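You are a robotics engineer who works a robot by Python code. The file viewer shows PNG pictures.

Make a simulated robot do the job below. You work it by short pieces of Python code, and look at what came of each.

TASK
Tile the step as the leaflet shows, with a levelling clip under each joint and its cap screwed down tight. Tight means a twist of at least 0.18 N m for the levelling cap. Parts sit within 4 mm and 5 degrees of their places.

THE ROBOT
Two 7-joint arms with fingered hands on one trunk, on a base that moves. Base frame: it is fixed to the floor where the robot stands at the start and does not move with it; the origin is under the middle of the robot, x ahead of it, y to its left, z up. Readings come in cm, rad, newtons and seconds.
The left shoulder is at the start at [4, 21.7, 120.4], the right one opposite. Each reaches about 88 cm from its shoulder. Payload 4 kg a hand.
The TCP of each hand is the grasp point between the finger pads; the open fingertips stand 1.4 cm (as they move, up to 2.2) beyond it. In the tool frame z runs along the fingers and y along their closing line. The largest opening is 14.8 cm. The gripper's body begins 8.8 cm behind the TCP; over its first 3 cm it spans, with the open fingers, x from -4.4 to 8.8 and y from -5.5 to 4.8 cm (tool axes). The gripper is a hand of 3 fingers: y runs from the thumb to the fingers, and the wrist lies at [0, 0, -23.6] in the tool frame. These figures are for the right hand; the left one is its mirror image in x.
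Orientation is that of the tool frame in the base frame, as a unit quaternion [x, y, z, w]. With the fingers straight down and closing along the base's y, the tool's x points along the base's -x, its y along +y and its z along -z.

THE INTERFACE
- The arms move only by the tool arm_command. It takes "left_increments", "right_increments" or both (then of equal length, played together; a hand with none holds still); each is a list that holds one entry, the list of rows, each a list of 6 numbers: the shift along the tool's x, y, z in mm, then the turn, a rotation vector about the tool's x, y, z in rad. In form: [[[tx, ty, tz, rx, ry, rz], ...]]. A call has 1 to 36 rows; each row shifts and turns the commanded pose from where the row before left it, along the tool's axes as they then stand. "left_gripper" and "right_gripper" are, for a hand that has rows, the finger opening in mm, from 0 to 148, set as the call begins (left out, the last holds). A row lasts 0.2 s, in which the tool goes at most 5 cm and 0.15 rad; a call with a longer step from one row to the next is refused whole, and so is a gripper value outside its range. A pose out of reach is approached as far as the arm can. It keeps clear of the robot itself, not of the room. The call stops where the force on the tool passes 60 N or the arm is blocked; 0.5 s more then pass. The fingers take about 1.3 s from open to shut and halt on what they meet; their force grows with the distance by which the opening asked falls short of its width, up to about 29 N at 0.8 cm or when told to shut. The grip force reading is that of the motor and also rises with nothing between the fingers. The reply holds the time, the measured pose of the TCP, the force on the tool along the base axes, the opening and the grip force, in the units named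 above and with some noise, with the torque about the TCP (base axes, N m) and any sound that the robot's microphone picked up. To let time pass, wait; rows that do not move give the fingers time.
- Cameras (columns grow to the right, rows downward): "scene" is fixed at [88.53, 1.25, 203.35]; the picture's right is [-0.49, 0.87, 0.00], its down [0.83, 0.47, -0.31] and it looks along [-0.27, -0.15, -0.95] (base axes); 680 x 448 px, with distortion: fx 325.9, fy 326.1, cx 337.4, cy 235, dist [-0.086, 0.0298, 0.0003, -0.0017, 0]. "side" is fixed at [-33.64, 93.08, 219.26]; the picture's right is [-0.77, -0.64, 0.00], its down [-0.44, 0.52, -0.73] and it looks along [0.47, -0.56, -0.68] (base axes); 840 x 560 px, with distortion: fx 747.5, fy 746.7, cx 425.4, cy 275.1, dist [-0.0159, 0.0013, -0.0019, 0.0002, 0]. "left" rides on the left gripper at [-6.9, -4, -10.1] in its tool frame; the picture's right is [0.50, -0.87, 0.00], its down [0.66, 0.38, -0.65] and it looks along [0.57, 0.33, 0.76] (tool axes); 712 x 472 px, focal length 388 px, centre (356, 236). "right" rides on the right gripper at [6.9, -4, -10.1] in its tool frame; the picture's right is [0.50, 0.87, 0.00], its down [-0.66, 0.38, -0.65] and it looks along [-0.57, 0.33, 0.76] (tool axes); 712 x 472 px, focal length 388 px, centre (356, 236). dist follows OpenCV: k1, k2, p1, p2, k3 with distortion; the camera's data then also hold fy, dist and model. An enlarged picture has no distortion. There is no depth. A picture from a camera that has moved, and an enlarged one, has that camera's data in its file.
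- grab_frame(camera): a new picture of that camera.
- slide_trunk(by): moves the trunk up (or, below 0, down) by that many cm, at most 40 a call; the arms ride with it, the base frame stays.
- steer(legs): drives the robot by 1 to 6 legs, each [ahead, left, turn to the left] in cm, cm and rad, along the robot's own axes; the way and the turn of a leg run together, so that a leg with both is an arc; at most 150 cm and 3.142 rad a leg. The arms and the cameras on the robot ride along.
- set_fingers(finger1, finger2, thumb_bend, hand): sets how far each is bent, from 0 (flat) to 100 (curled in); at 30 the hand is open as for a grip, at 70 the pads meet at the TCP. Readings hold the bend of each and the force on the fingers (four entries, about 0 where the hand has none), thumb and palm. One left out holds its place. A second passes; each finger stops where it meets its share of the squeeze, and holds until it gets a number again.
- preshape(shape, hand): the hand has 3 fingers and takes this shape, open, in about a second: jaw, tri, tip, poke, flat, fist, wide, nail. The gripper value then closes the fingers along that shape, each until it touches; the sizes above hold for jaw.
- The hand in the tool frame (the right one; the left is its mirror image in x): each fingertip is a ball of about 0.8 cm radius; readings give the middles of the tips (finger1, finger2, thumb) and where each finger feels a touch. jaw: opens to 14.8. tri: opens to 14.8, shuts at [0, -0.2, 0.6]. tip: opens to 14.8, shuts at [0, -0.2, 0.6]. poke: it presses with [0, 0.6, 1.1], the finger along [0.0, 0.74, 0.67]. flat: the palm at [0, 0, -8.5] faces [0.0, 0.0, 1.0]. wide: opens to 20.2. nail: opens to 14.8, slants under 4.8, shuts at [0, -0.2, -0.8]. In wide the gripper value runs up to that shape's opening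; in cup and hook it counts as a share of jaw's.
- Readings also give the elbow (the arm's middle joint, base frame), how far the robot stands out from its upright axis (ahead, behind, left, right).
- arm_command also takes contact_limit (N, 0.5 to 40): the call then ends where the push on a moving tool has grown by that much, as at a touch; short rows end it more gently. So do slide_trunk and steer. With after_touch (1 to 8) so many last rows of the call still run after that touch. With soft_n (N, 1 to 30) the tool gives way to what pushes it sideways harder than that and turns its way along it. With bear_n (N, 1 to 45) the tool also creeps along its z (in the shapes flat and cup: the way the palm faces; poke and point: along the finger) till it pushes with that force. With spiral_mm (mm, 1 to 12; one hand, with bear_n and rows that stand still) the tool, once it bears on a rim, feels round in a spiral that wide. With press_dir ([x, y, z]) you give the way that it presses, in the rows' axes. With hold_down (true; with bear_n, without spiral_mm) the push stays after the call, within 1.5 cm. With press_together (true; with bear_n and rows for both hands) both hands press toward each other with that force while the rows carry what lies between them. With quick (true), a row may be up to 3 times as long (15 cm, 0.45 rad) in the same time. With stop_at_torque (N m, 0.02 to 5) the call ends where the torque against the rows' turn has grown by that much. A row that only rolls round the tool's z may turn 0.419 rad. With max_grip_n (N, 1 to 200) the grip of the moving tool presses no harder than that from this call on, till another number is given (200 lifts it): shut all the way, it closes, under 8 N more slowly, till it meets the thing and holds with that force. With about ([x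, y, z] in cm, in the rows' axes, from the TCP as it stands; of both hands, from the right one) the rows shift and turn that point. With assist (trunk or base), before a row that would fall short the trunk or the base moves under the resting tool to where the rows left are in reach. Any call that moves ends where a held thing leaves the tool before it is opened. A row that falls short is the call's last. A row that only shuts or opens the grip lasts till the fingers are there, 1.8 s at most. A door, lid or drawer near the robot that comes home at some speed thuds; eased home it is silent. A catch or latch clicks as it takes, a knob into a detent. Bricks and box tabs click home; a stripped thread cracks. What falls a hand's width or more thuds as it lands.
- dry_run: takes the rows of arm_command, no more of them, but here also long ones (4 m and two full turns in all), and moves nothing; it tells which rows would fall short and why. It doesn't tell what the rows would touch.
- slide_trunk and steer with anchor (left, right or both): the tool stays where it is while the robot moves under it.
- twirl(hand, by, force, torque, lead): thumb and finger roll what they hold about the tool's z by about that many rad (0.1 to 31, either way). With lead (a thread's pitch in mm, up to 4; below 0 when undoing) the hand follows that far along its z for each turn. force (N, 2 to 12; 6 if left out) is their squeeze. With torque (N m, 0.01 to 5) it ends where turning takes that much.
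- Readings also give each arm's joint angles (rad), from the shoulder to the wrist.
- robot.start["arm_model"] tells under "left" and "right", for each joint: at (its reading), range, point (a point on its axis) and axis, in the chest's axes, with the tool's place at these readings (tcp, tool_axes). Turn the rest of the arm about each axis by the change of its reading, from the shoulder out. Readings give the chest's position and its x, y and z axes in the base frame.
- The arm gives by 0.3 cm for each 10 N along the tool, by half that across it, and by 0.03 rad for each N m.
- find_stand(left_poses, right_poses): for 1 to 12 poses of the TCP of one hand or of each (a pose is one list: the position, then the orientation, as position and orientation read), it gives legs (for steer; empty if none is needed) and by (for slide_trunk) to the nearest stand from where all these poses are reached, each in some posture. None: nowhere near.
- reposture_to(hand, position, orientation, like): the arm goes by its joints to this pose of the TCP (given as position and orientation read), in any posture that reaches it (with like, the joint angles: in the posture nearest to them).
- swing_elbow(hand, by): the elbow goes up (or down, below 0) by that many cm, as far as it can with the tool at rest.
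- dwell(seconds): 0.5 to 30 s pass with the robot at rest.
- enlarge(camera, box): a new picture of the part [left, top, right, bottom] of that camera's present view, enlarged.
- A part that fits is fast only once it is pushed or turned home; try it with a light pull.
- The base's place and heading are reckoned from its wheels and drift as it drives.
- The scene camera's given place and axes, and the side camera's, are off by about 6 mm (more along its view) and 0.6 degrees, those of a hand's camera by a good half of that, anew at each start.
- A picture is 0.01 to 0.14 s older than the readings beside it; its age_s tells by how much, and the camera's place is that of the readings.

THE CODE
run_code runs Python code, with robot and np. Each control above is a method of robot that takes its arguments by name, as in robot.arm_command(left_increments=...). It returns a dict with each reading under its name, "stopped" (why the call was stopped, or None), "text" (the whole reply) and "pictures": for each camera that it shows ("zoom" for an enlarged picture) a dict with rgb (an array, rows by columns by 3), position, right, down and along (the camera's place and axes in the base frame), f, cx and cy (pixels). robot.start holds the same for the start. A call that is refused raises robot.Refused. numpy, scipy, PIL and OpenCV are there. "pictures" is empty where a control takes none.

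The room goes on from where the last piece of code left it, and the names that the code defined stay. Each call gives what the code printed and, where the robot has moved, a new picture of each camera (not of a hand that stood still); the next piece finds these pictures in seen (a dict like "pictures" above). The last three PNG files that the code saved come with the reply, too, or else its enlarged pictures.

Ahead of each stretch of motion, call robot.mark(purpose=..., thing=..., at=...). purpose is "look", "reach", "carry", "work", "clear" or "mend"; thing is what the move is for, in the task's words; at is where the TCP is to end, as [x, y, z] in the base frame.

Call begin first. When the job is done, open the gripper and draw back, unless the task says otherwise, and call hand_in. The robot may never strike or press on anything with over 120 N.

Request:
begin()

```text
The code runs in /workdir/runs/start0.
t: 0.0
left_position: [45.12, -4.01, 106.77]
left_orientation: [0.0, 1.0, 0.0, -0.001]
left_wrist_force: [0.5, 0.4, 0.0]
left_moment: [0.04, -0.02, -0.03]
left_finger_gap: 14.79
left_grip_force: 0.1
left_shape: jaw
left_bend: [30.0, 30.0, 30.0]
left_finger forces: [0.0, 0.1, 0.0, 0.1, 0.0, 0.0]
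left_fingertips: [[-7.14, 4.07, 0.63], [7.17, 4.15, 0.58], [-0.03, -8.19, 0.59]]
left_joint angles: [1.745, 0.131, -1.48, 1.614, -2.087, 2.063, -0.764]
left_elbow: [39.93, 23.76, 127.11]
right_position: [32.97, -42.03, 114.05]
right_orientation: [0.001, 1.0, 0.002, 0.0]
right_wrist_force: [1.0, 0.3, -0.3]
right_moment: [-0.02, 0.03, 0.0]
right_finger_gap: 14.78
right_grip_force: 0.3
right_shape: jaw
right_bend: [30.0, 30.0, 30.0]
right_finger forces: [0.1, 0.0, 0.0, 0.0, 0.0, 0.0]
right_fingertips: [[7.12, 4.13, 0.62], [-7.04, 4.04, 0.57], [0.05, -8.19, 0.54]]
right_joint angles: [-0.136, 1.923, 0.45, 2.053, -1.805, 2.04, 1.496]
right_elbow: [8.74, -55.32, 133.83]
trunk travel left (down, up): [-37.5, 13.1]
robot x, y, heading: [-0.08, 0.1, -0.002]
stands out: [54.6, 27.6, 29.0, 63.4]
chest position: [0.28, -0.1, 120.42]
chest axes: [[1.0, 0.0, -0.0018], [0.0, 1.0, 0.001], [0.0018, -0.001, 1.0]]
at 0 s; pictures: scene, right, left, side
```

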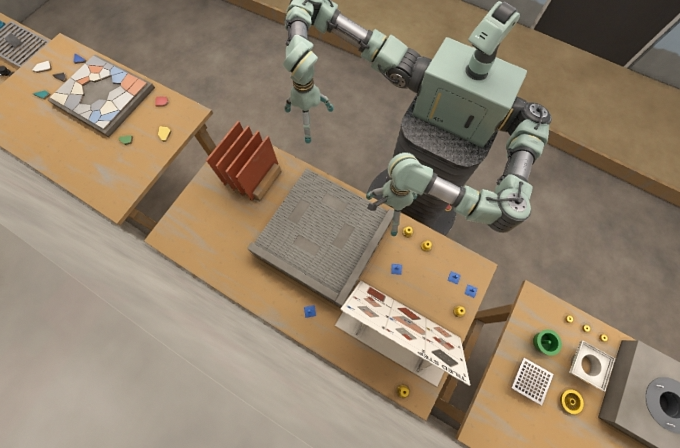

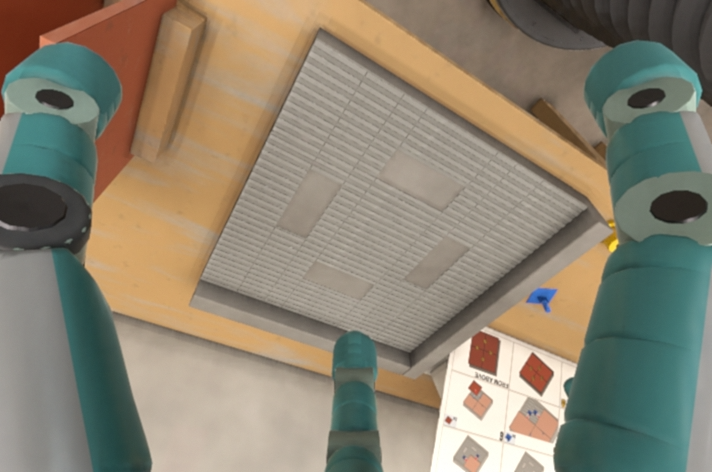

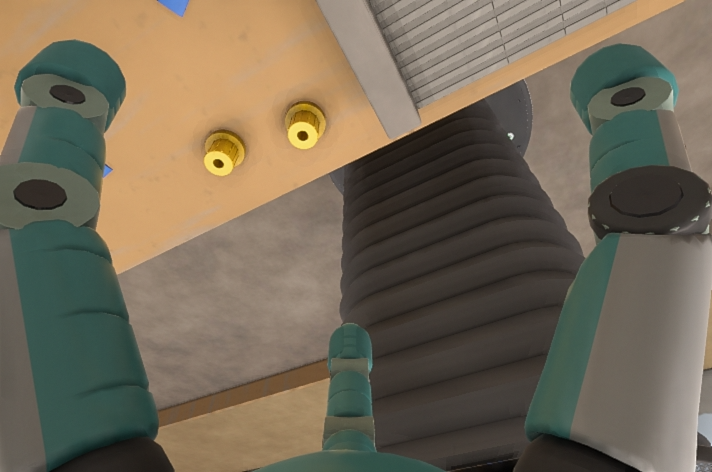

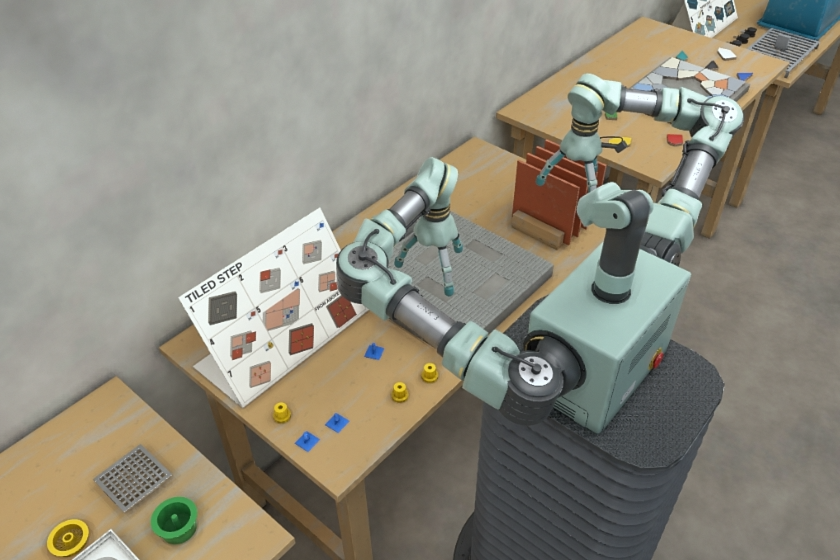

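```python
from PIL import Image
import cv2
print(robot.start.keys())
def save(p,name):
    Image.fromarray(p['rgb']).save(name)
r=robot.enlarge(camera='side',box=[170,195,380,415]); 
print(r['text']); print({k:v for k,v in r['pictures']['zoom'].items() if k!='rgb'}, r['pictures']['zoom']['rgb'].shape)
save(r['pictures']['zoom'],'a.png')
r=robot.enlarge(camera='scene',box=[330,275,480,395]); save(r['pictures']['zoom'],'b.png')
r=robot.enlarge(camera='right',box=[420,320,590,472]); save(r['pictures']['zoom'],'c.png')
```

```text
dict_keys(['stopped', 'text', 't', 'left_position', 'left_orientation', 'left_wrist_force', 'left_moment', 'left_finger_gap', 'left_grip_force', 'left_shape', 'left_bend', 'left_finger forces', 'left_fingertips', 'left_joint angles', 'left_elbow', 'right_position', 'right_orientation', 'right_wrist_force', 'right_moment', 'right_finger_gap', 'right_grip_force', 'right_shape', 'right_bend', 'right_finger forces', 'right_fingertips', 'right_joint angles', 'right_elbow', 'trunk travel left (down, up)', 'robot x, y, heading', 'stands out', 'chest position', 'chest axes', 'pictures', 'arm_model'])
2.55 times; it has an f, cx and cy of its own
{'position': array([-33.64,  93.08, 219.26]), 'right': array([-0.7679, -0.6406,  0.    ]), 'down': array([-0.4374,  0.5244, -0.7306]), 'along': array([ 0.468 , -0.561 , -0.6829]), 'f': 1909.5, 'cx': 805.1, 'cy': 204.6, 'age_s': 0.097} (564, 840, 3)
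at 0 s; pictures: a.png, b.png, c.png
```

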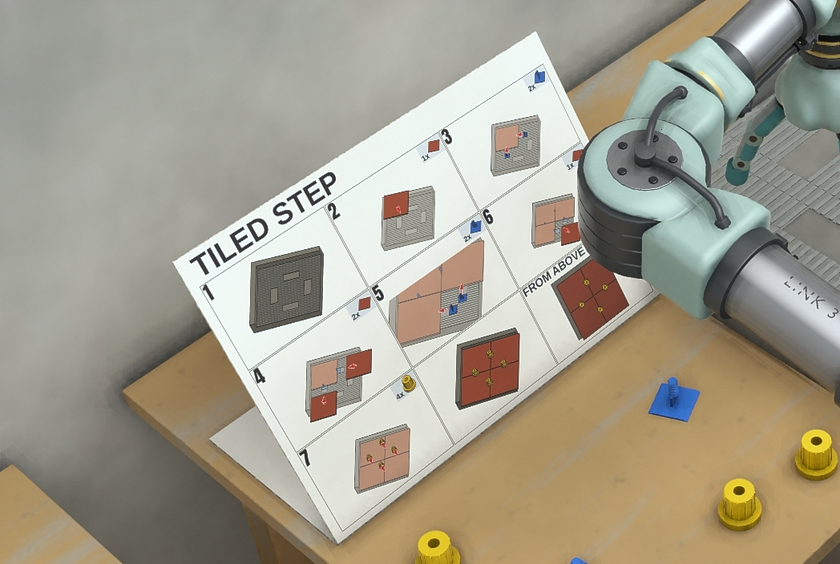

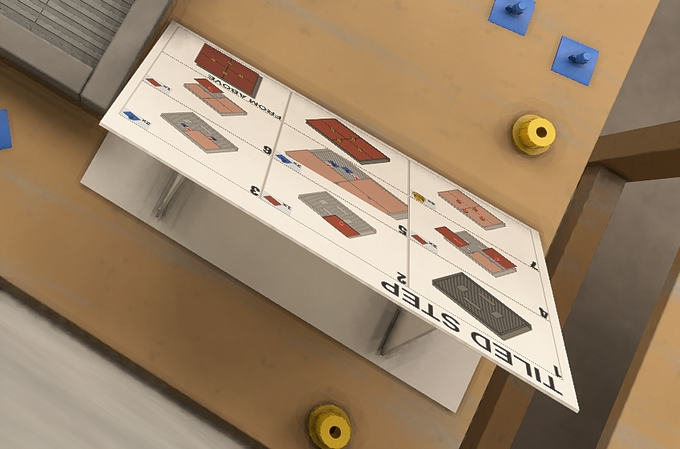

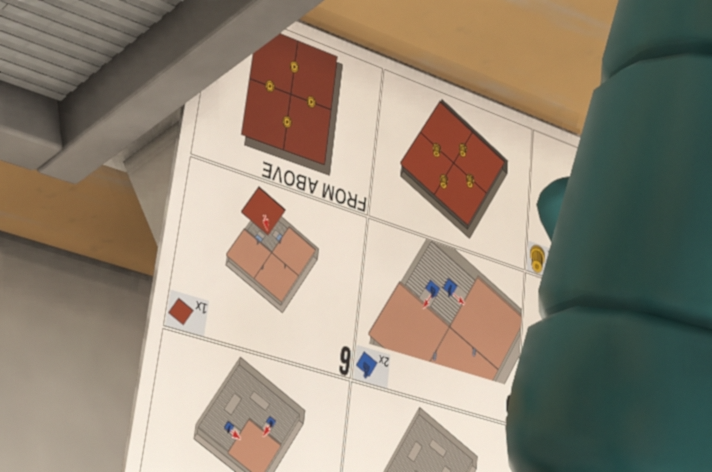

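```python
def zoom(cam,box,name=None):
    r=robot.enlarge(camera=cam,box=list(box)); p=r['pictures']['zoom']
    if name: save(p,name)
    return p
z1=zoom('side',[190,260,290,330],'a.png')
z2=zoom('side',[265,215,355,305],'b.png')
z3=zoom('side',[215,290,365,400],'c.png')
```

```text
at 0 s; pictures: a.png, b.png, c.png
```

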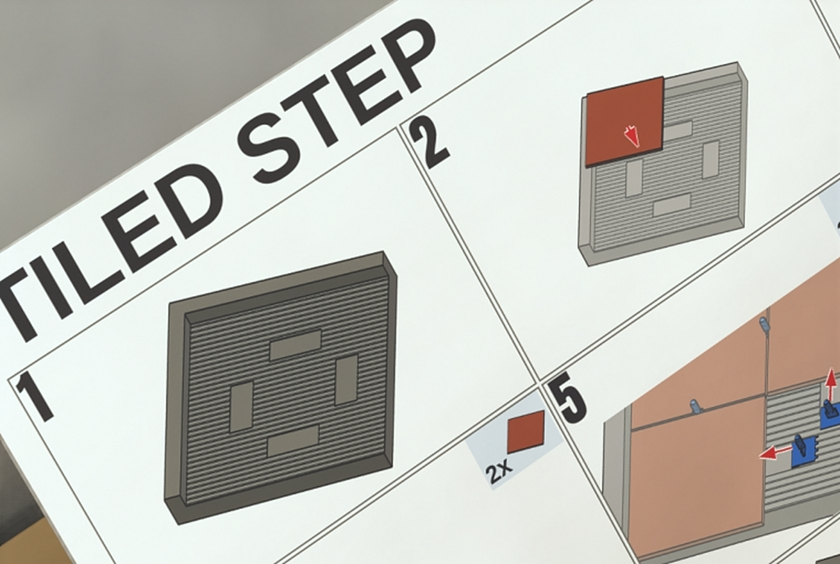

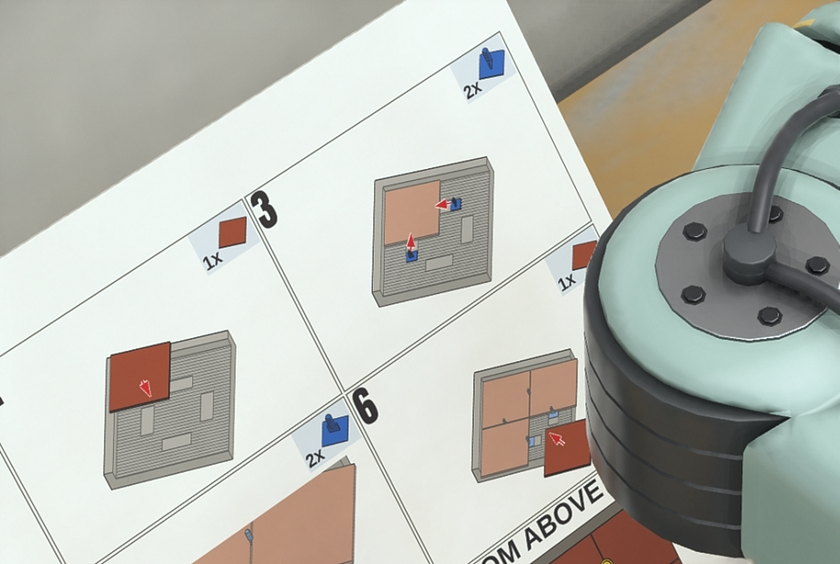

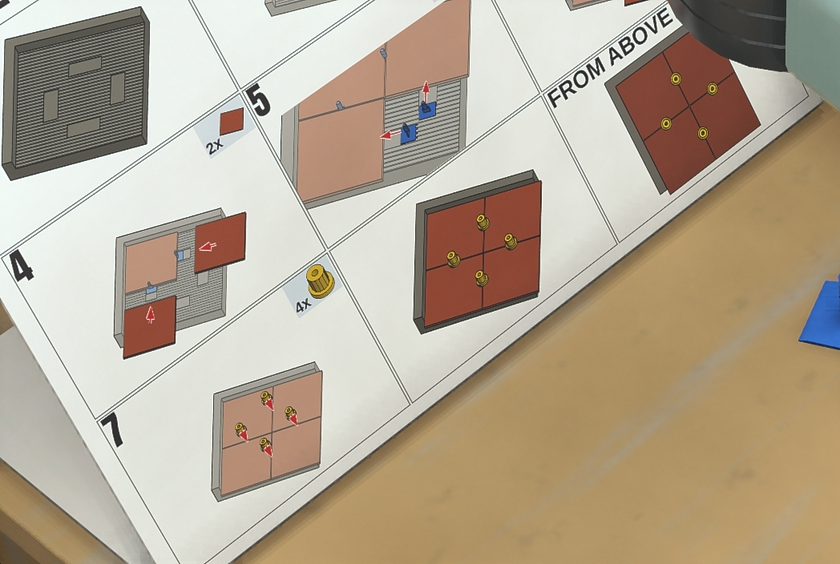

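```python
z1=zoom('scene',[235,155,415,315],'a.png')
z2=zoom('scene',[195,110,305,210],'b.png')
z3=zoom('side',[490,130,630,260],'c.png')
```

```text
at 0 s; pictures: a.png, b.png, c.png
```

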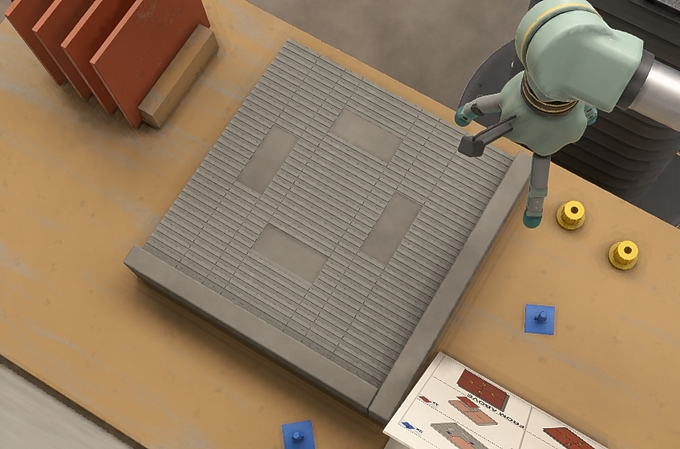

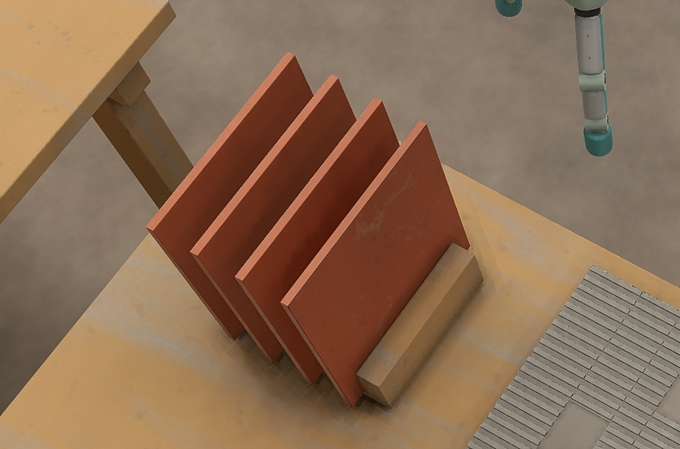

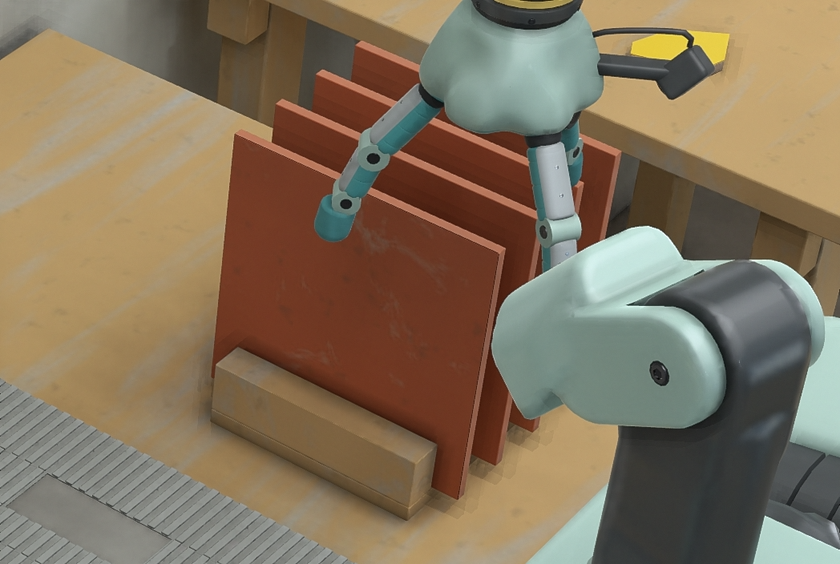

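```python
z1=zoom('side',[262,390,362,460],'a.png')
z2=zoom('side',[355,335,455,410],'b.png')
z3=zoom('left',[190,85,340,190],'c.png')
print(robot.start['arm_model'])
for k,p in robot.start['pictures'].items(): print(k,{a:b for a,b in p.items() if a!='rgb'})
```

```text
{'left': {'at': [1.74533, 0.13177, -1.48021, 1.6153, -2.08829, 2.06228, -0.76533], 'range': [[-1.15192, 2.96706], [-0.40143, 2.56563], [-2.56563, 2.56563], [0.03491, 2.51327], [-2.86234, 2.86234], [-2.86234, 2.86234], [-3.00197, 3.00197]], 'point': [[3.78, 14.76, 0.02], [3.78, 21.78, 0.02], [14.47, 23.22, 1.92], [39.76, 23.61, 6.7], [43.33, 15.06, 8.17], [44.64, -3.68, 10.16], [44.65, -3.69, 4.66]], 'axis': [[0.0, -1.0, 0.001], [-0.1754, 0.001, 0.9845], [-0.976, -0.1315, -0.1738], [0.1864, -0.0906, -0.9783], [-0.0694, 0.992, -0.1051], [0.623, 0.6008, 0.5009], [-0.0024, 0.0013, 1.0]], 'slides': [False, False, False, False, False, False, False], 'tcp': [44.69, -3.71, -13.41], 'tool_axes': [[-1.0, -0.0005, -0.0024], [-0.0005, 1.0, -0.0013], [0.0024, -0.0013, -1.0]]}, 'right': {'at': [-0.13614, 1.92353, 0.44942, 2.05286, -1.80467, 2.04099, 1.49575], 'range': [[-1.15192, 2.96706], [-0.40143, 2.56563], [-2.56563, 2.56563], [0.03491, 2.51327], [-2.86234, 2.86234], [-2.86234, 2.86234], [-3.00197, 3.00197]], 'point': [[3.78, -14.52, 0.05], [3.78, -21.54, 0.06], [4.29, -31.82, 3.82], [8.32, -55.35, 13.45], [17.03, -52.59, 15.57], [32.48, -41.85, 17.31], [32.5, -41.86, 11.81]], 'axis': [[0.0, -1.0, 0.001], [-0.991, 0.0001, 0.134], [0.0463, -0.9381, 0.3433], [-0.3173, 0.312, 0.8955], [0.8178, 0.5682, 0.0918], [0.0682, 0.863, -0.5006], [0.0033, -0.0008, -1.0]], 'slides': [False, False, False, False, False, False, False], 'tcp': [32.56, -41.87, -6.26], 'tool_axes': [[-1.0, 0.0018, -0.0033], [0.0019, 1.0, -0.0008], [0.0033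, -0.0008, -1.0]]}}
scene {'position': array([ 88.53,   1.25, 203.35]), 'right': array([-0.4895,  0.872 ,  0.    ]), 'down': array([ 0.8299,  0.4659, -0.3071]), 'along': array([-0.2678, -0.1503, -0.9517]), 'f': 325.9, 'cx': 337.4, 'cy': 235.0, 'fy': 326.1, 'dist': array([-0.086 ,  0.0298,  0.0003, -0.0017,  0.    ]), 'model': 'radial', 'age_s': 0.078}
right {'position': array([ 26.15, -45.99, 124.01]), 'right': array([-0.4982,  0.867 ,  0.0015]), 'down': array([0.6559, 0.3757, 0.6547]), 'along': array([ 0.5671,  0.3272, -0.7559]), 'f': 388.4, 'cx': 356.0, 'cy': 236.0, 'age_s': 0.013}
left {'position': array([ 52.02,  -8.01, 116.79]), 'right': array([-5.003e-01, -8.658e-01,  7.000e-04]), 'down': array([-0.6541,  0.3785,  0.6549]), 'along': array([-0.5674,  0.3272, -0.7557]), 'f': 388.4, 'cx': 356.0, 'cy': 236.0, 'age_s': 0.02}
side {'position': array([-33.64,  93.08, 219.26]), 'right': array([-0.7679, -0.6406,  0.    ]), 'down': array([-0.4374,  0.5244, -0.7306]), 'along': array([ 0.468 , -0.561 , -0.6829]), 'f': 747.5, 'cx': 425.4, 'cy': 275.1, 'fy': 746.7, 'dist': array([-0.0159,  0.0013, -0.0019,  0.0002,  0.    ]), 'model': 'radial', 'age_s': 0.097}
at 0 s; pictures: a.png, b.png, c.png
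```

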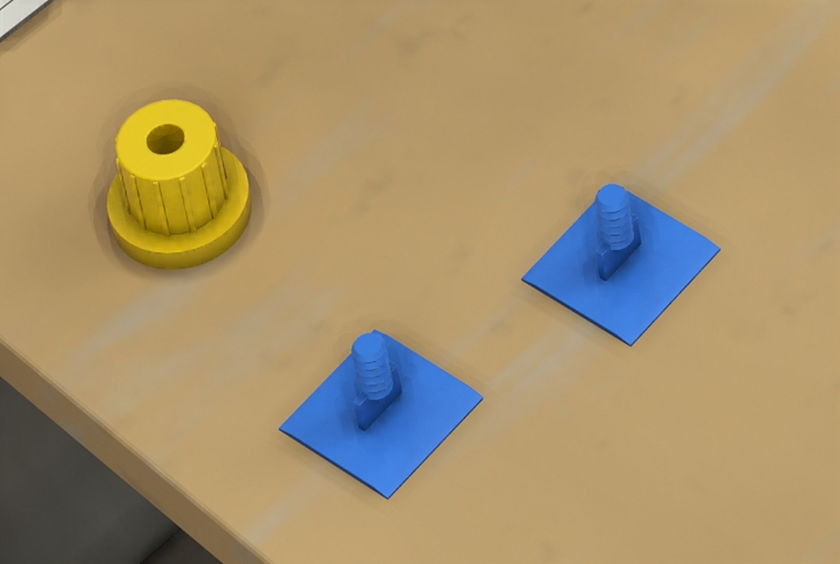

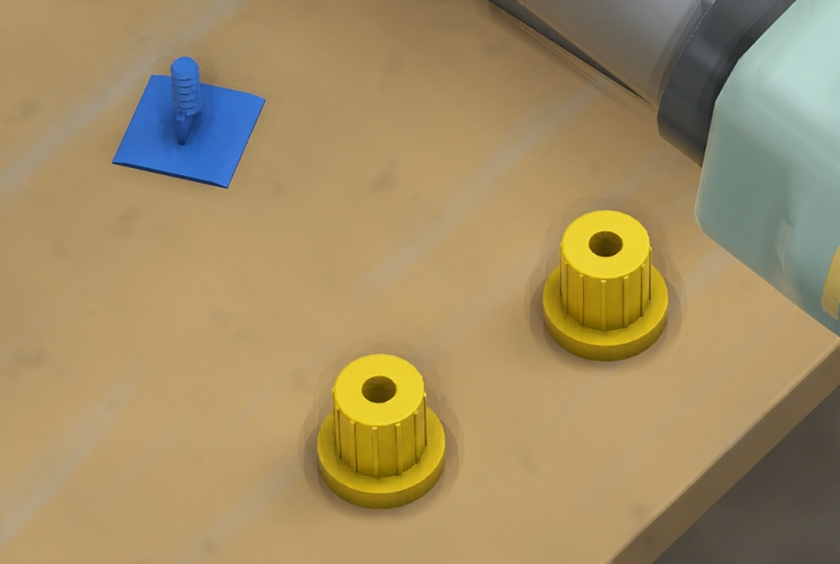

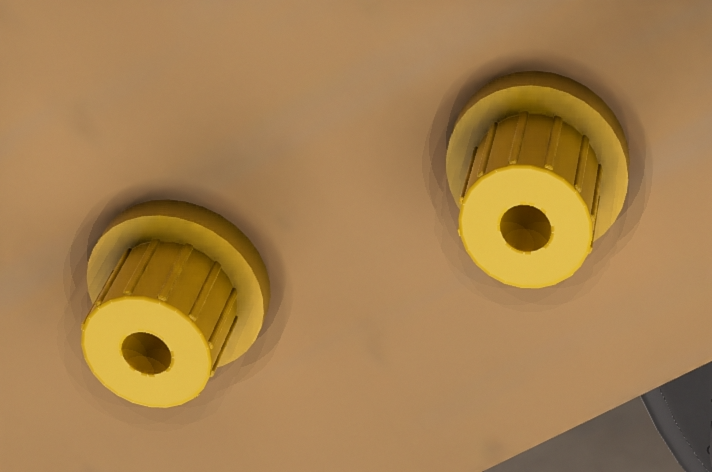

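```python
z1=zoom('right',[260,125,490,320],'a.png')
z2=zoom('right',[490,260,590,330],'b.png')
z3=zoom('side',[390,200,570,350],'c.png')
```

```text
at 0 s; pictures: a.png, b.png, c.png
```

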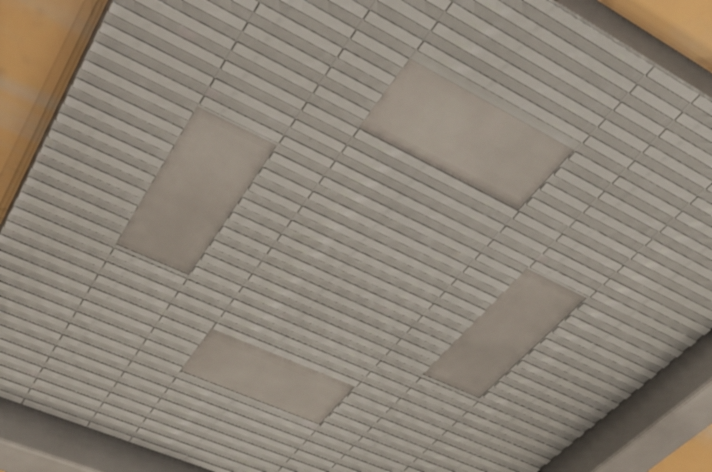

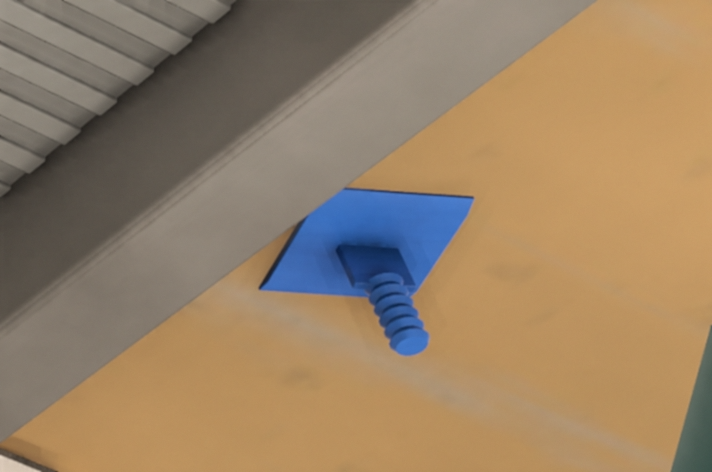

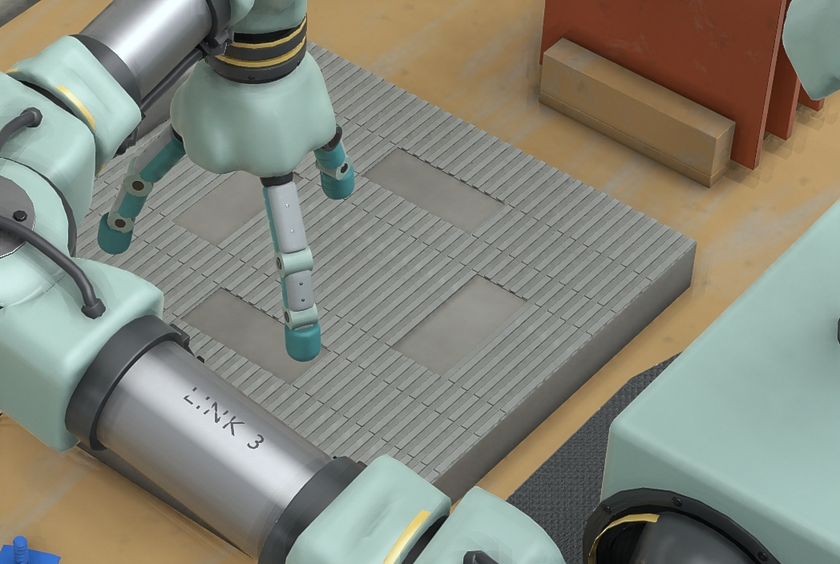

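```python
from scipy.spatial.transform import Rotation as Rot
from scipy.optimize import least_squares
np.set_printoptions(precision=3,suppress=True,linewidth=150)
def Rm(p):
    M=np.array([p['right'],p['down'],p['along']],float)
    U,_,Vt=np.linalg.svd(M); return U@Vt
def ray(p,u,v):
    fx=p['f']; fy=p.get('fy',fx)
    if 'dist' in p and p['dist'] is not None:
        K=np.array([[fx,0,p['cx']],[0,fy,p['cy']],[0,0,1.]])
        x,y=cv2.undistortPoints(np.array([[[u,v]]],float),K,np.array(p['dist'],float))[0,0]
    else:
        x=(u-p['cx'])/fx; y=(v-p['cy'])/fy
    d=Rm(p).T@np.array([x,y,1.]); return np.array(p['position'],float),d/np.linalg.norm(d)
def proj(p,X):
    X=np.atleast_2d(np.array(X,float)); c=(X-p['position'])@Rm(p).T
    x=c[:,0]/c[:,2]; y=c[:,1]/c[:,2]
    if 'dist' in p and p['dist'] is not None:
        k1,k2,p1,p2,k3=p['dist']; r2=x*x+y*y; g=1+k1*r2+k2*r2**2+k3*r2**3
        x,y=x*g+2*p1*x*y+p2*(r2+2*x*x), y*g+p1*(r2+2*y*y)+2*p2*x*y
    o=np.stack([x*p['f']+p['cx'],y*p.get('fy',p['f'])+p['cy']],1)
    return o[0] if len(o)==1 else o
def onz(p,u,v,z):
    o,d=ray(p,u,v); return o+d*(z-o[2])/d[2]
def tri(obs):
    A=np.zeros((3,3)); b=np.zeros(3); R=[]
    for p,u,v in obs:
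        o,d=ray(p,u,v); M=np.eye(3)-np.outer(d,d); A+=M; b+=M@o; R.append((o,M))
    X=np.linalg.solve(A,b); return X,[round(float(np.linalg.norm(M@(X-o))),2) for o,M in R]
S0=robot.start['pictures']
sc_step=zoom('scene',[235,155,415,315]); sd_step=zoom('side',[390,200,570,350]); r_step=zoom('right',[260,125,490,320])
sc_rack=zoom('scene',[195,110,305,210]); sd_rack=zoom('side',[490,130,630,260])
print('corner near right',tri([(sc_step,290,40),(sd_step,696,241),(S0['right'],321,28)]))
print('patch near a',tri([(sc_step,346,108),(sd_step,480,276),(r_step,413,58)]))
print('patch near b',tri([(sc_step,328,131),(sd_step,528,301),(r_step,361,128)]))
print('patch near a',tri([(sc_step,346,108),(sd_step,528,301),(r_step,413,58)]))
print('patch near b',tri([(sc_step,328,131),(sd_step,480,276),(r_step,361,128)]))
print('tile1 top far',tri([(sc_rack,288,308),(sd_rack,234,136)]))
print('tile1 top near',tri([(sc_rack,427,124),(sd_rack,498,253)]))
print('tile1 bot near',tri([(sc_rack,471,247),(sd_rack,459,499)]))
print('tile4 top far',tri([(sc_rack,154,231),(sd_rack,355,46)]))
print('tile4 top near',tri([(sc_rack,295,55),(sd_rack,615,156)]))
```

```text
corner near right (array([ 35.632, -43.75 ,  83.256]), [0.76, 0.33, 0.49])
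patch near a (array([ 42.863, -30.068,  84.799]), [1.06, 1.66, 1.32])
patch near b (array([ 44.707, -31.37 ,  82.983]), [1.03, 3.0, 2.39])
patch near a (array([ 41.624, -30.606,  83.825]), [0.67, 0.59, 0.85])
patch near b (array([ 45.983, -30.845,  83.798]), [0.45, 0.72, 0.92])
tile1 top far (array([ 58.239, -56.813,  99.989]), [0.17, 0.17])
tile1 top near (array([ 38.279, -56.227, 100.457]), [0.17, 0.17])
tile1 bot near (array([ 38.151, -56.056,  80.608]), [0.39, 0.39])
tile4 top far (array([ 57.881, -70.407, 100.185]), [0.15, 0.15])
tile4 top near (array([ 38.007, -69.964, 100.412]), [0.16, 0.16])
at 0 s; pictures: 019_zoom.png, 020_zoom.png, 021_zoom.png
```

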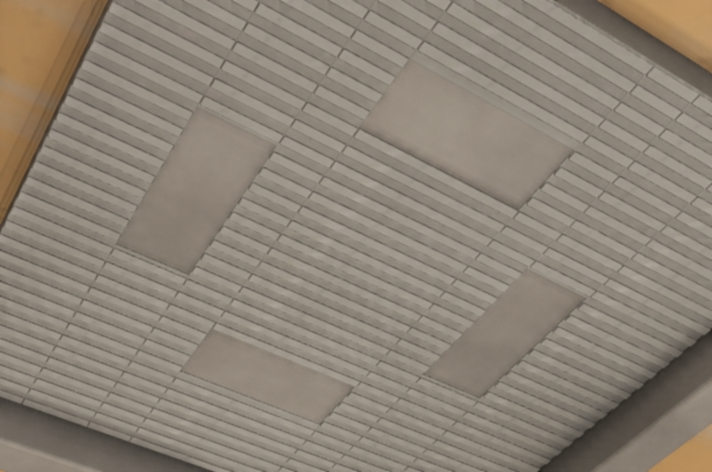

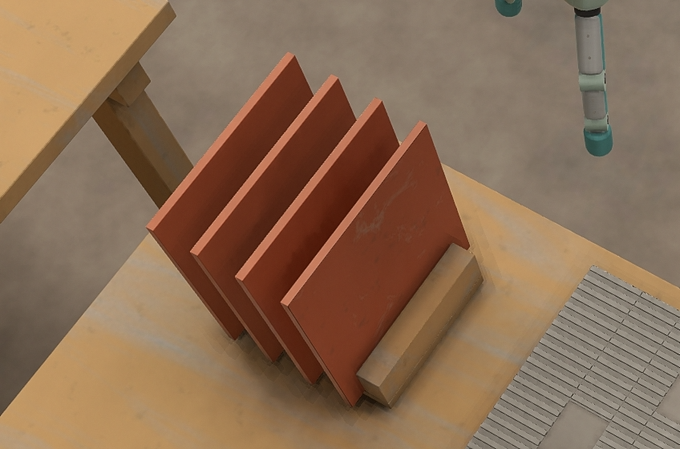

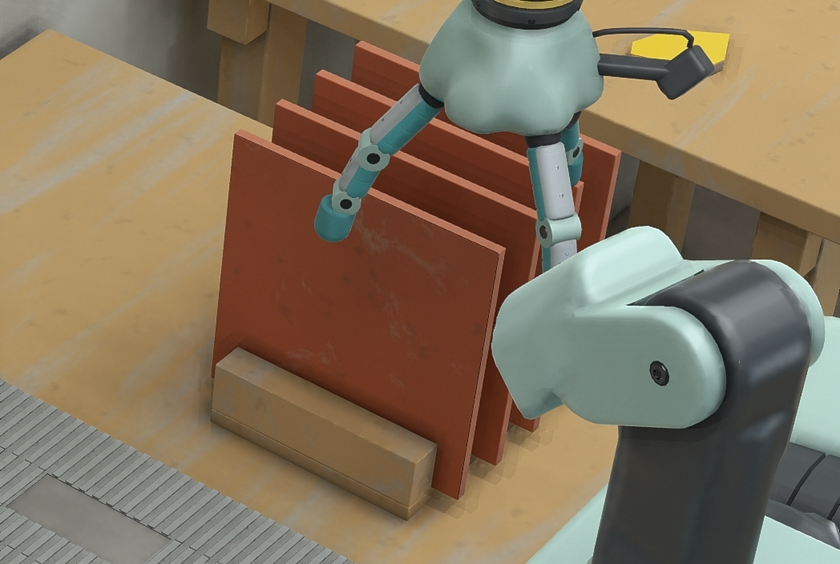

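```python
def grid(p,name,step=50):
    im=p['rgb'].copy()
    Image.fromarray(im).save(name)
scA=zoom('scene',[275,160,388,235],'a.png')
scB=zoom('scene',[245,205,358,280],'b.png')
scC=zoom('scene',[300,225,413,320],'c.png')
```

```text
at 0 s; pictures: a.png, b.png, c.png
```

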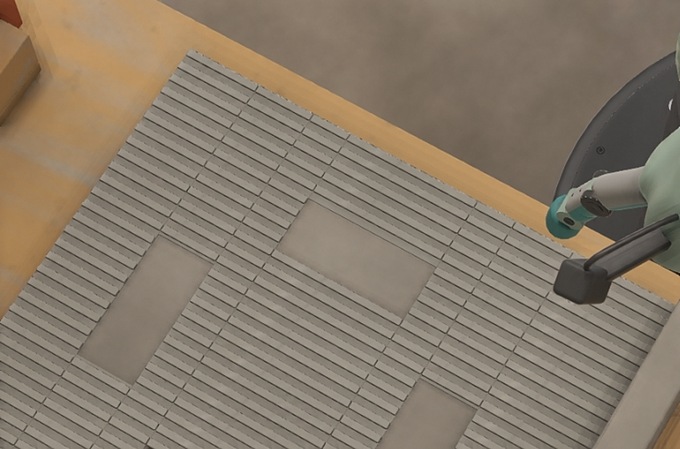

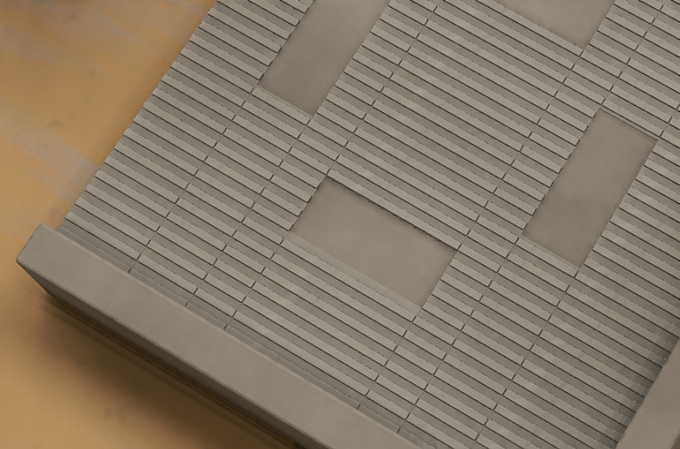

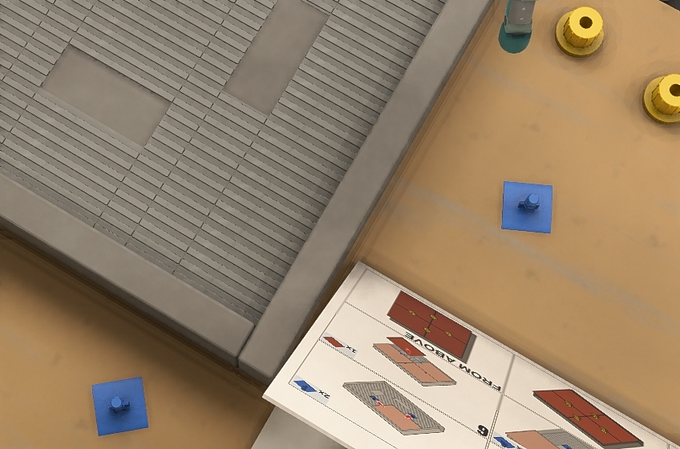

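```python
rA=zoom('right',[180,190,390,330],'a.png')
rB=zoom('right',[370,130,630,300],'b.png')
rC=zoom('right',[360,300,510,400],'c.png')
```

```text
at 0 s; pictures: a.png, b.png, c.png
```

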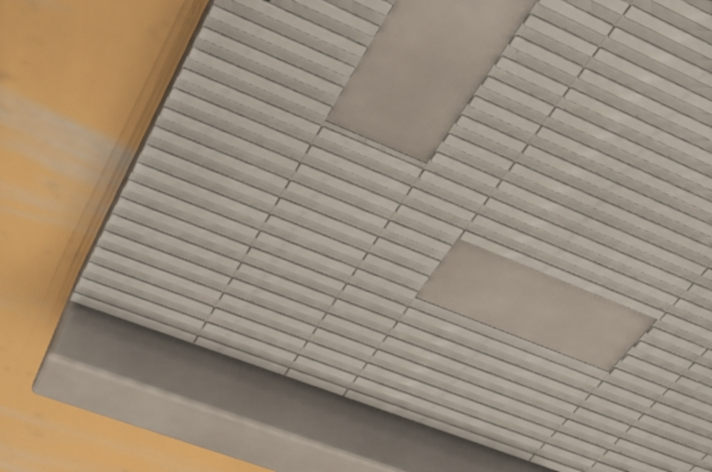

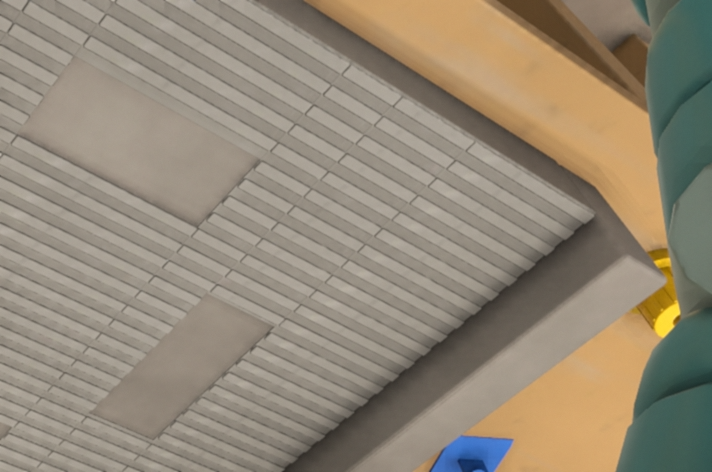

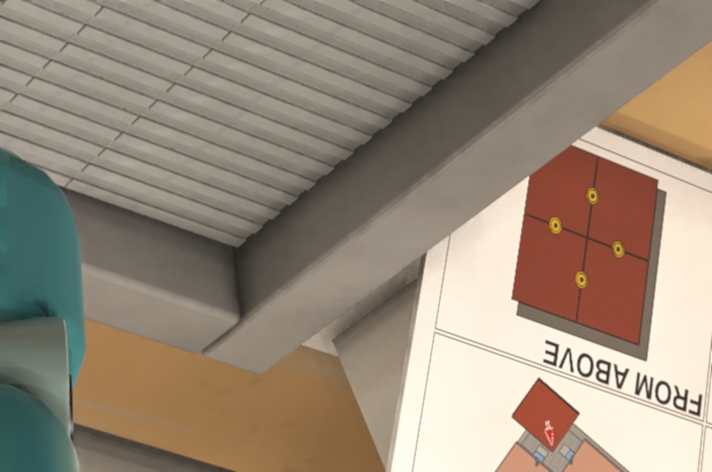

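```python
sA=zoom('side',[425,215,565,308],'a.png')
sB=zoom('side',[385,255,525,348],'b.png')
lA=zoom('left',[330,20,510,150],'c.png')
```

```text
at 0 s; pictures: a.png, b.png, c.png
```

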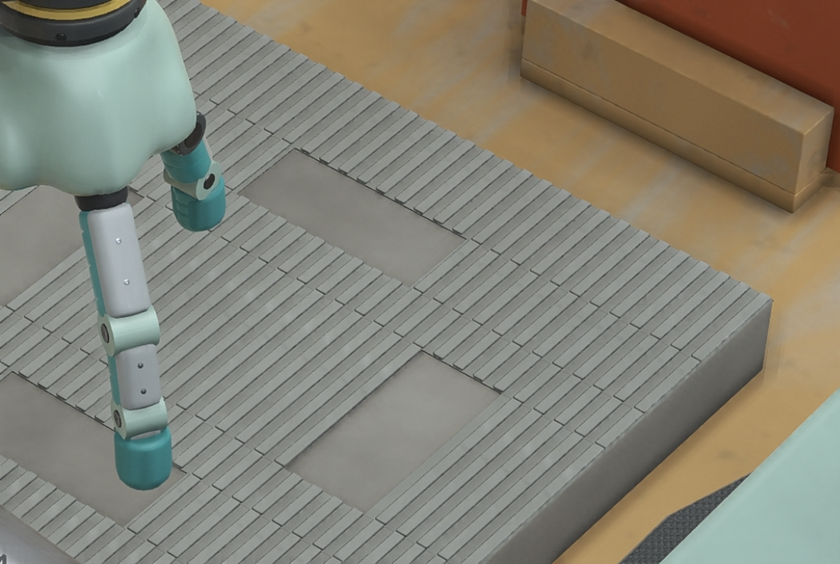

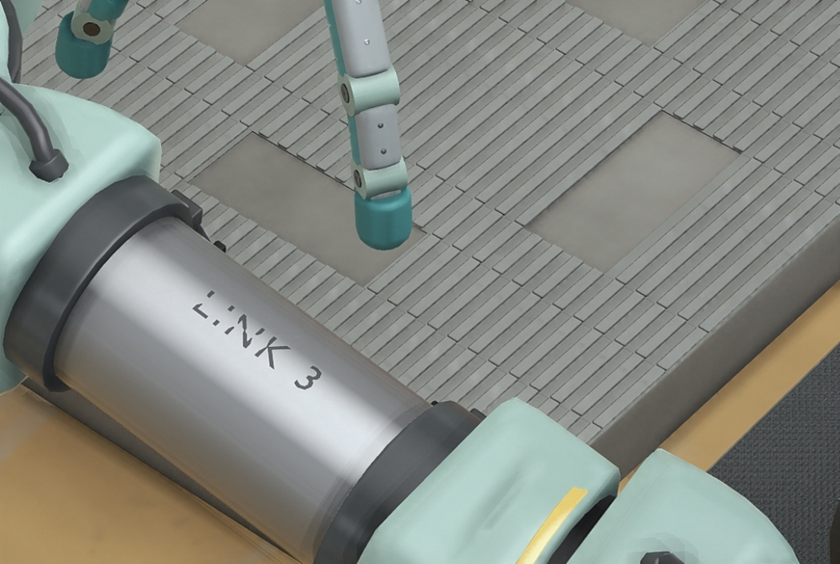

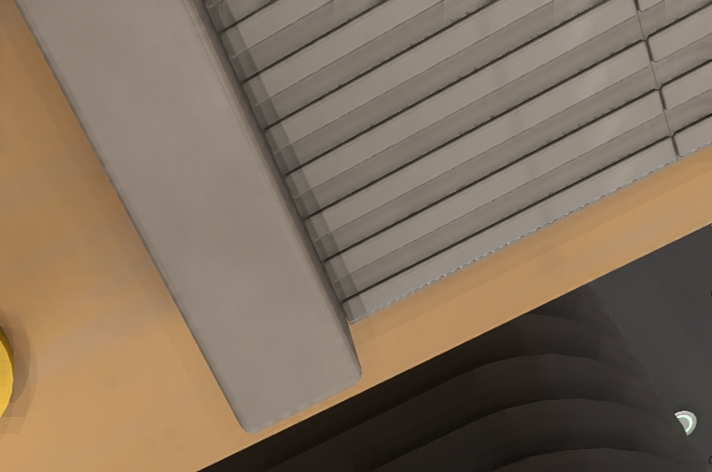

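```python
scD=zoom('scene',[355,195,468,280],'a.png')
scE=zoom('scene',[400,255,513,330],'b.png')
scF=zoom('scene',[255,80,368,155],'c.png')
```

```text
at 0 s; pictures: a.png, b.png, c.png
```

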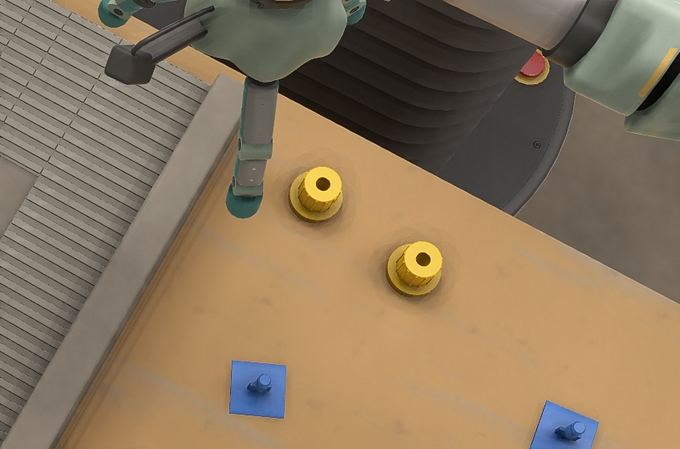

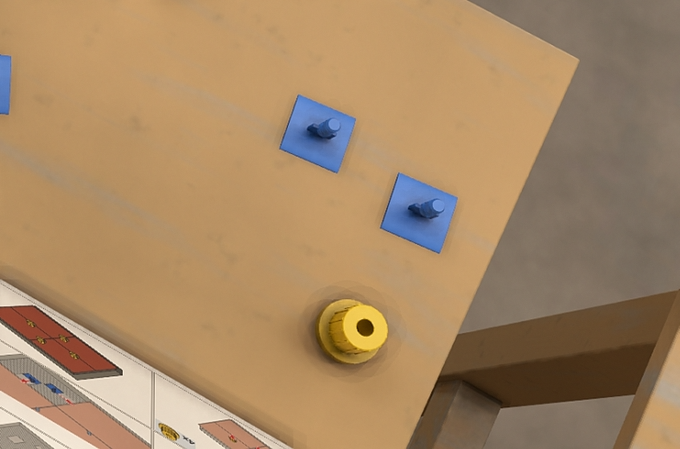

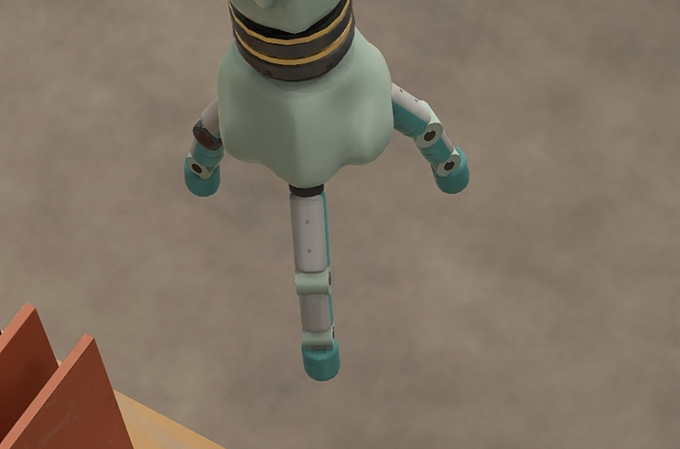

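```python
scG=zoom('scene',[350,345,463,420],'a.png')
sC=zoom('side',[365,215,505,308],'b.png')
rD=zoom('right',[20,0,260,200],'c.png')
sD=zoom('side',[262,390,362,460]); sE=zoom('side',[355,335,455,410]); lB=zoom('left',[190,85,340,190]); rE=zoom('right',[490,260,590,330])
save(scG,'a.png');save(sC,'b.png');save(rD,'c.png')
```

```text
at 0 s; pictures: a.png, b.png, c.png
```

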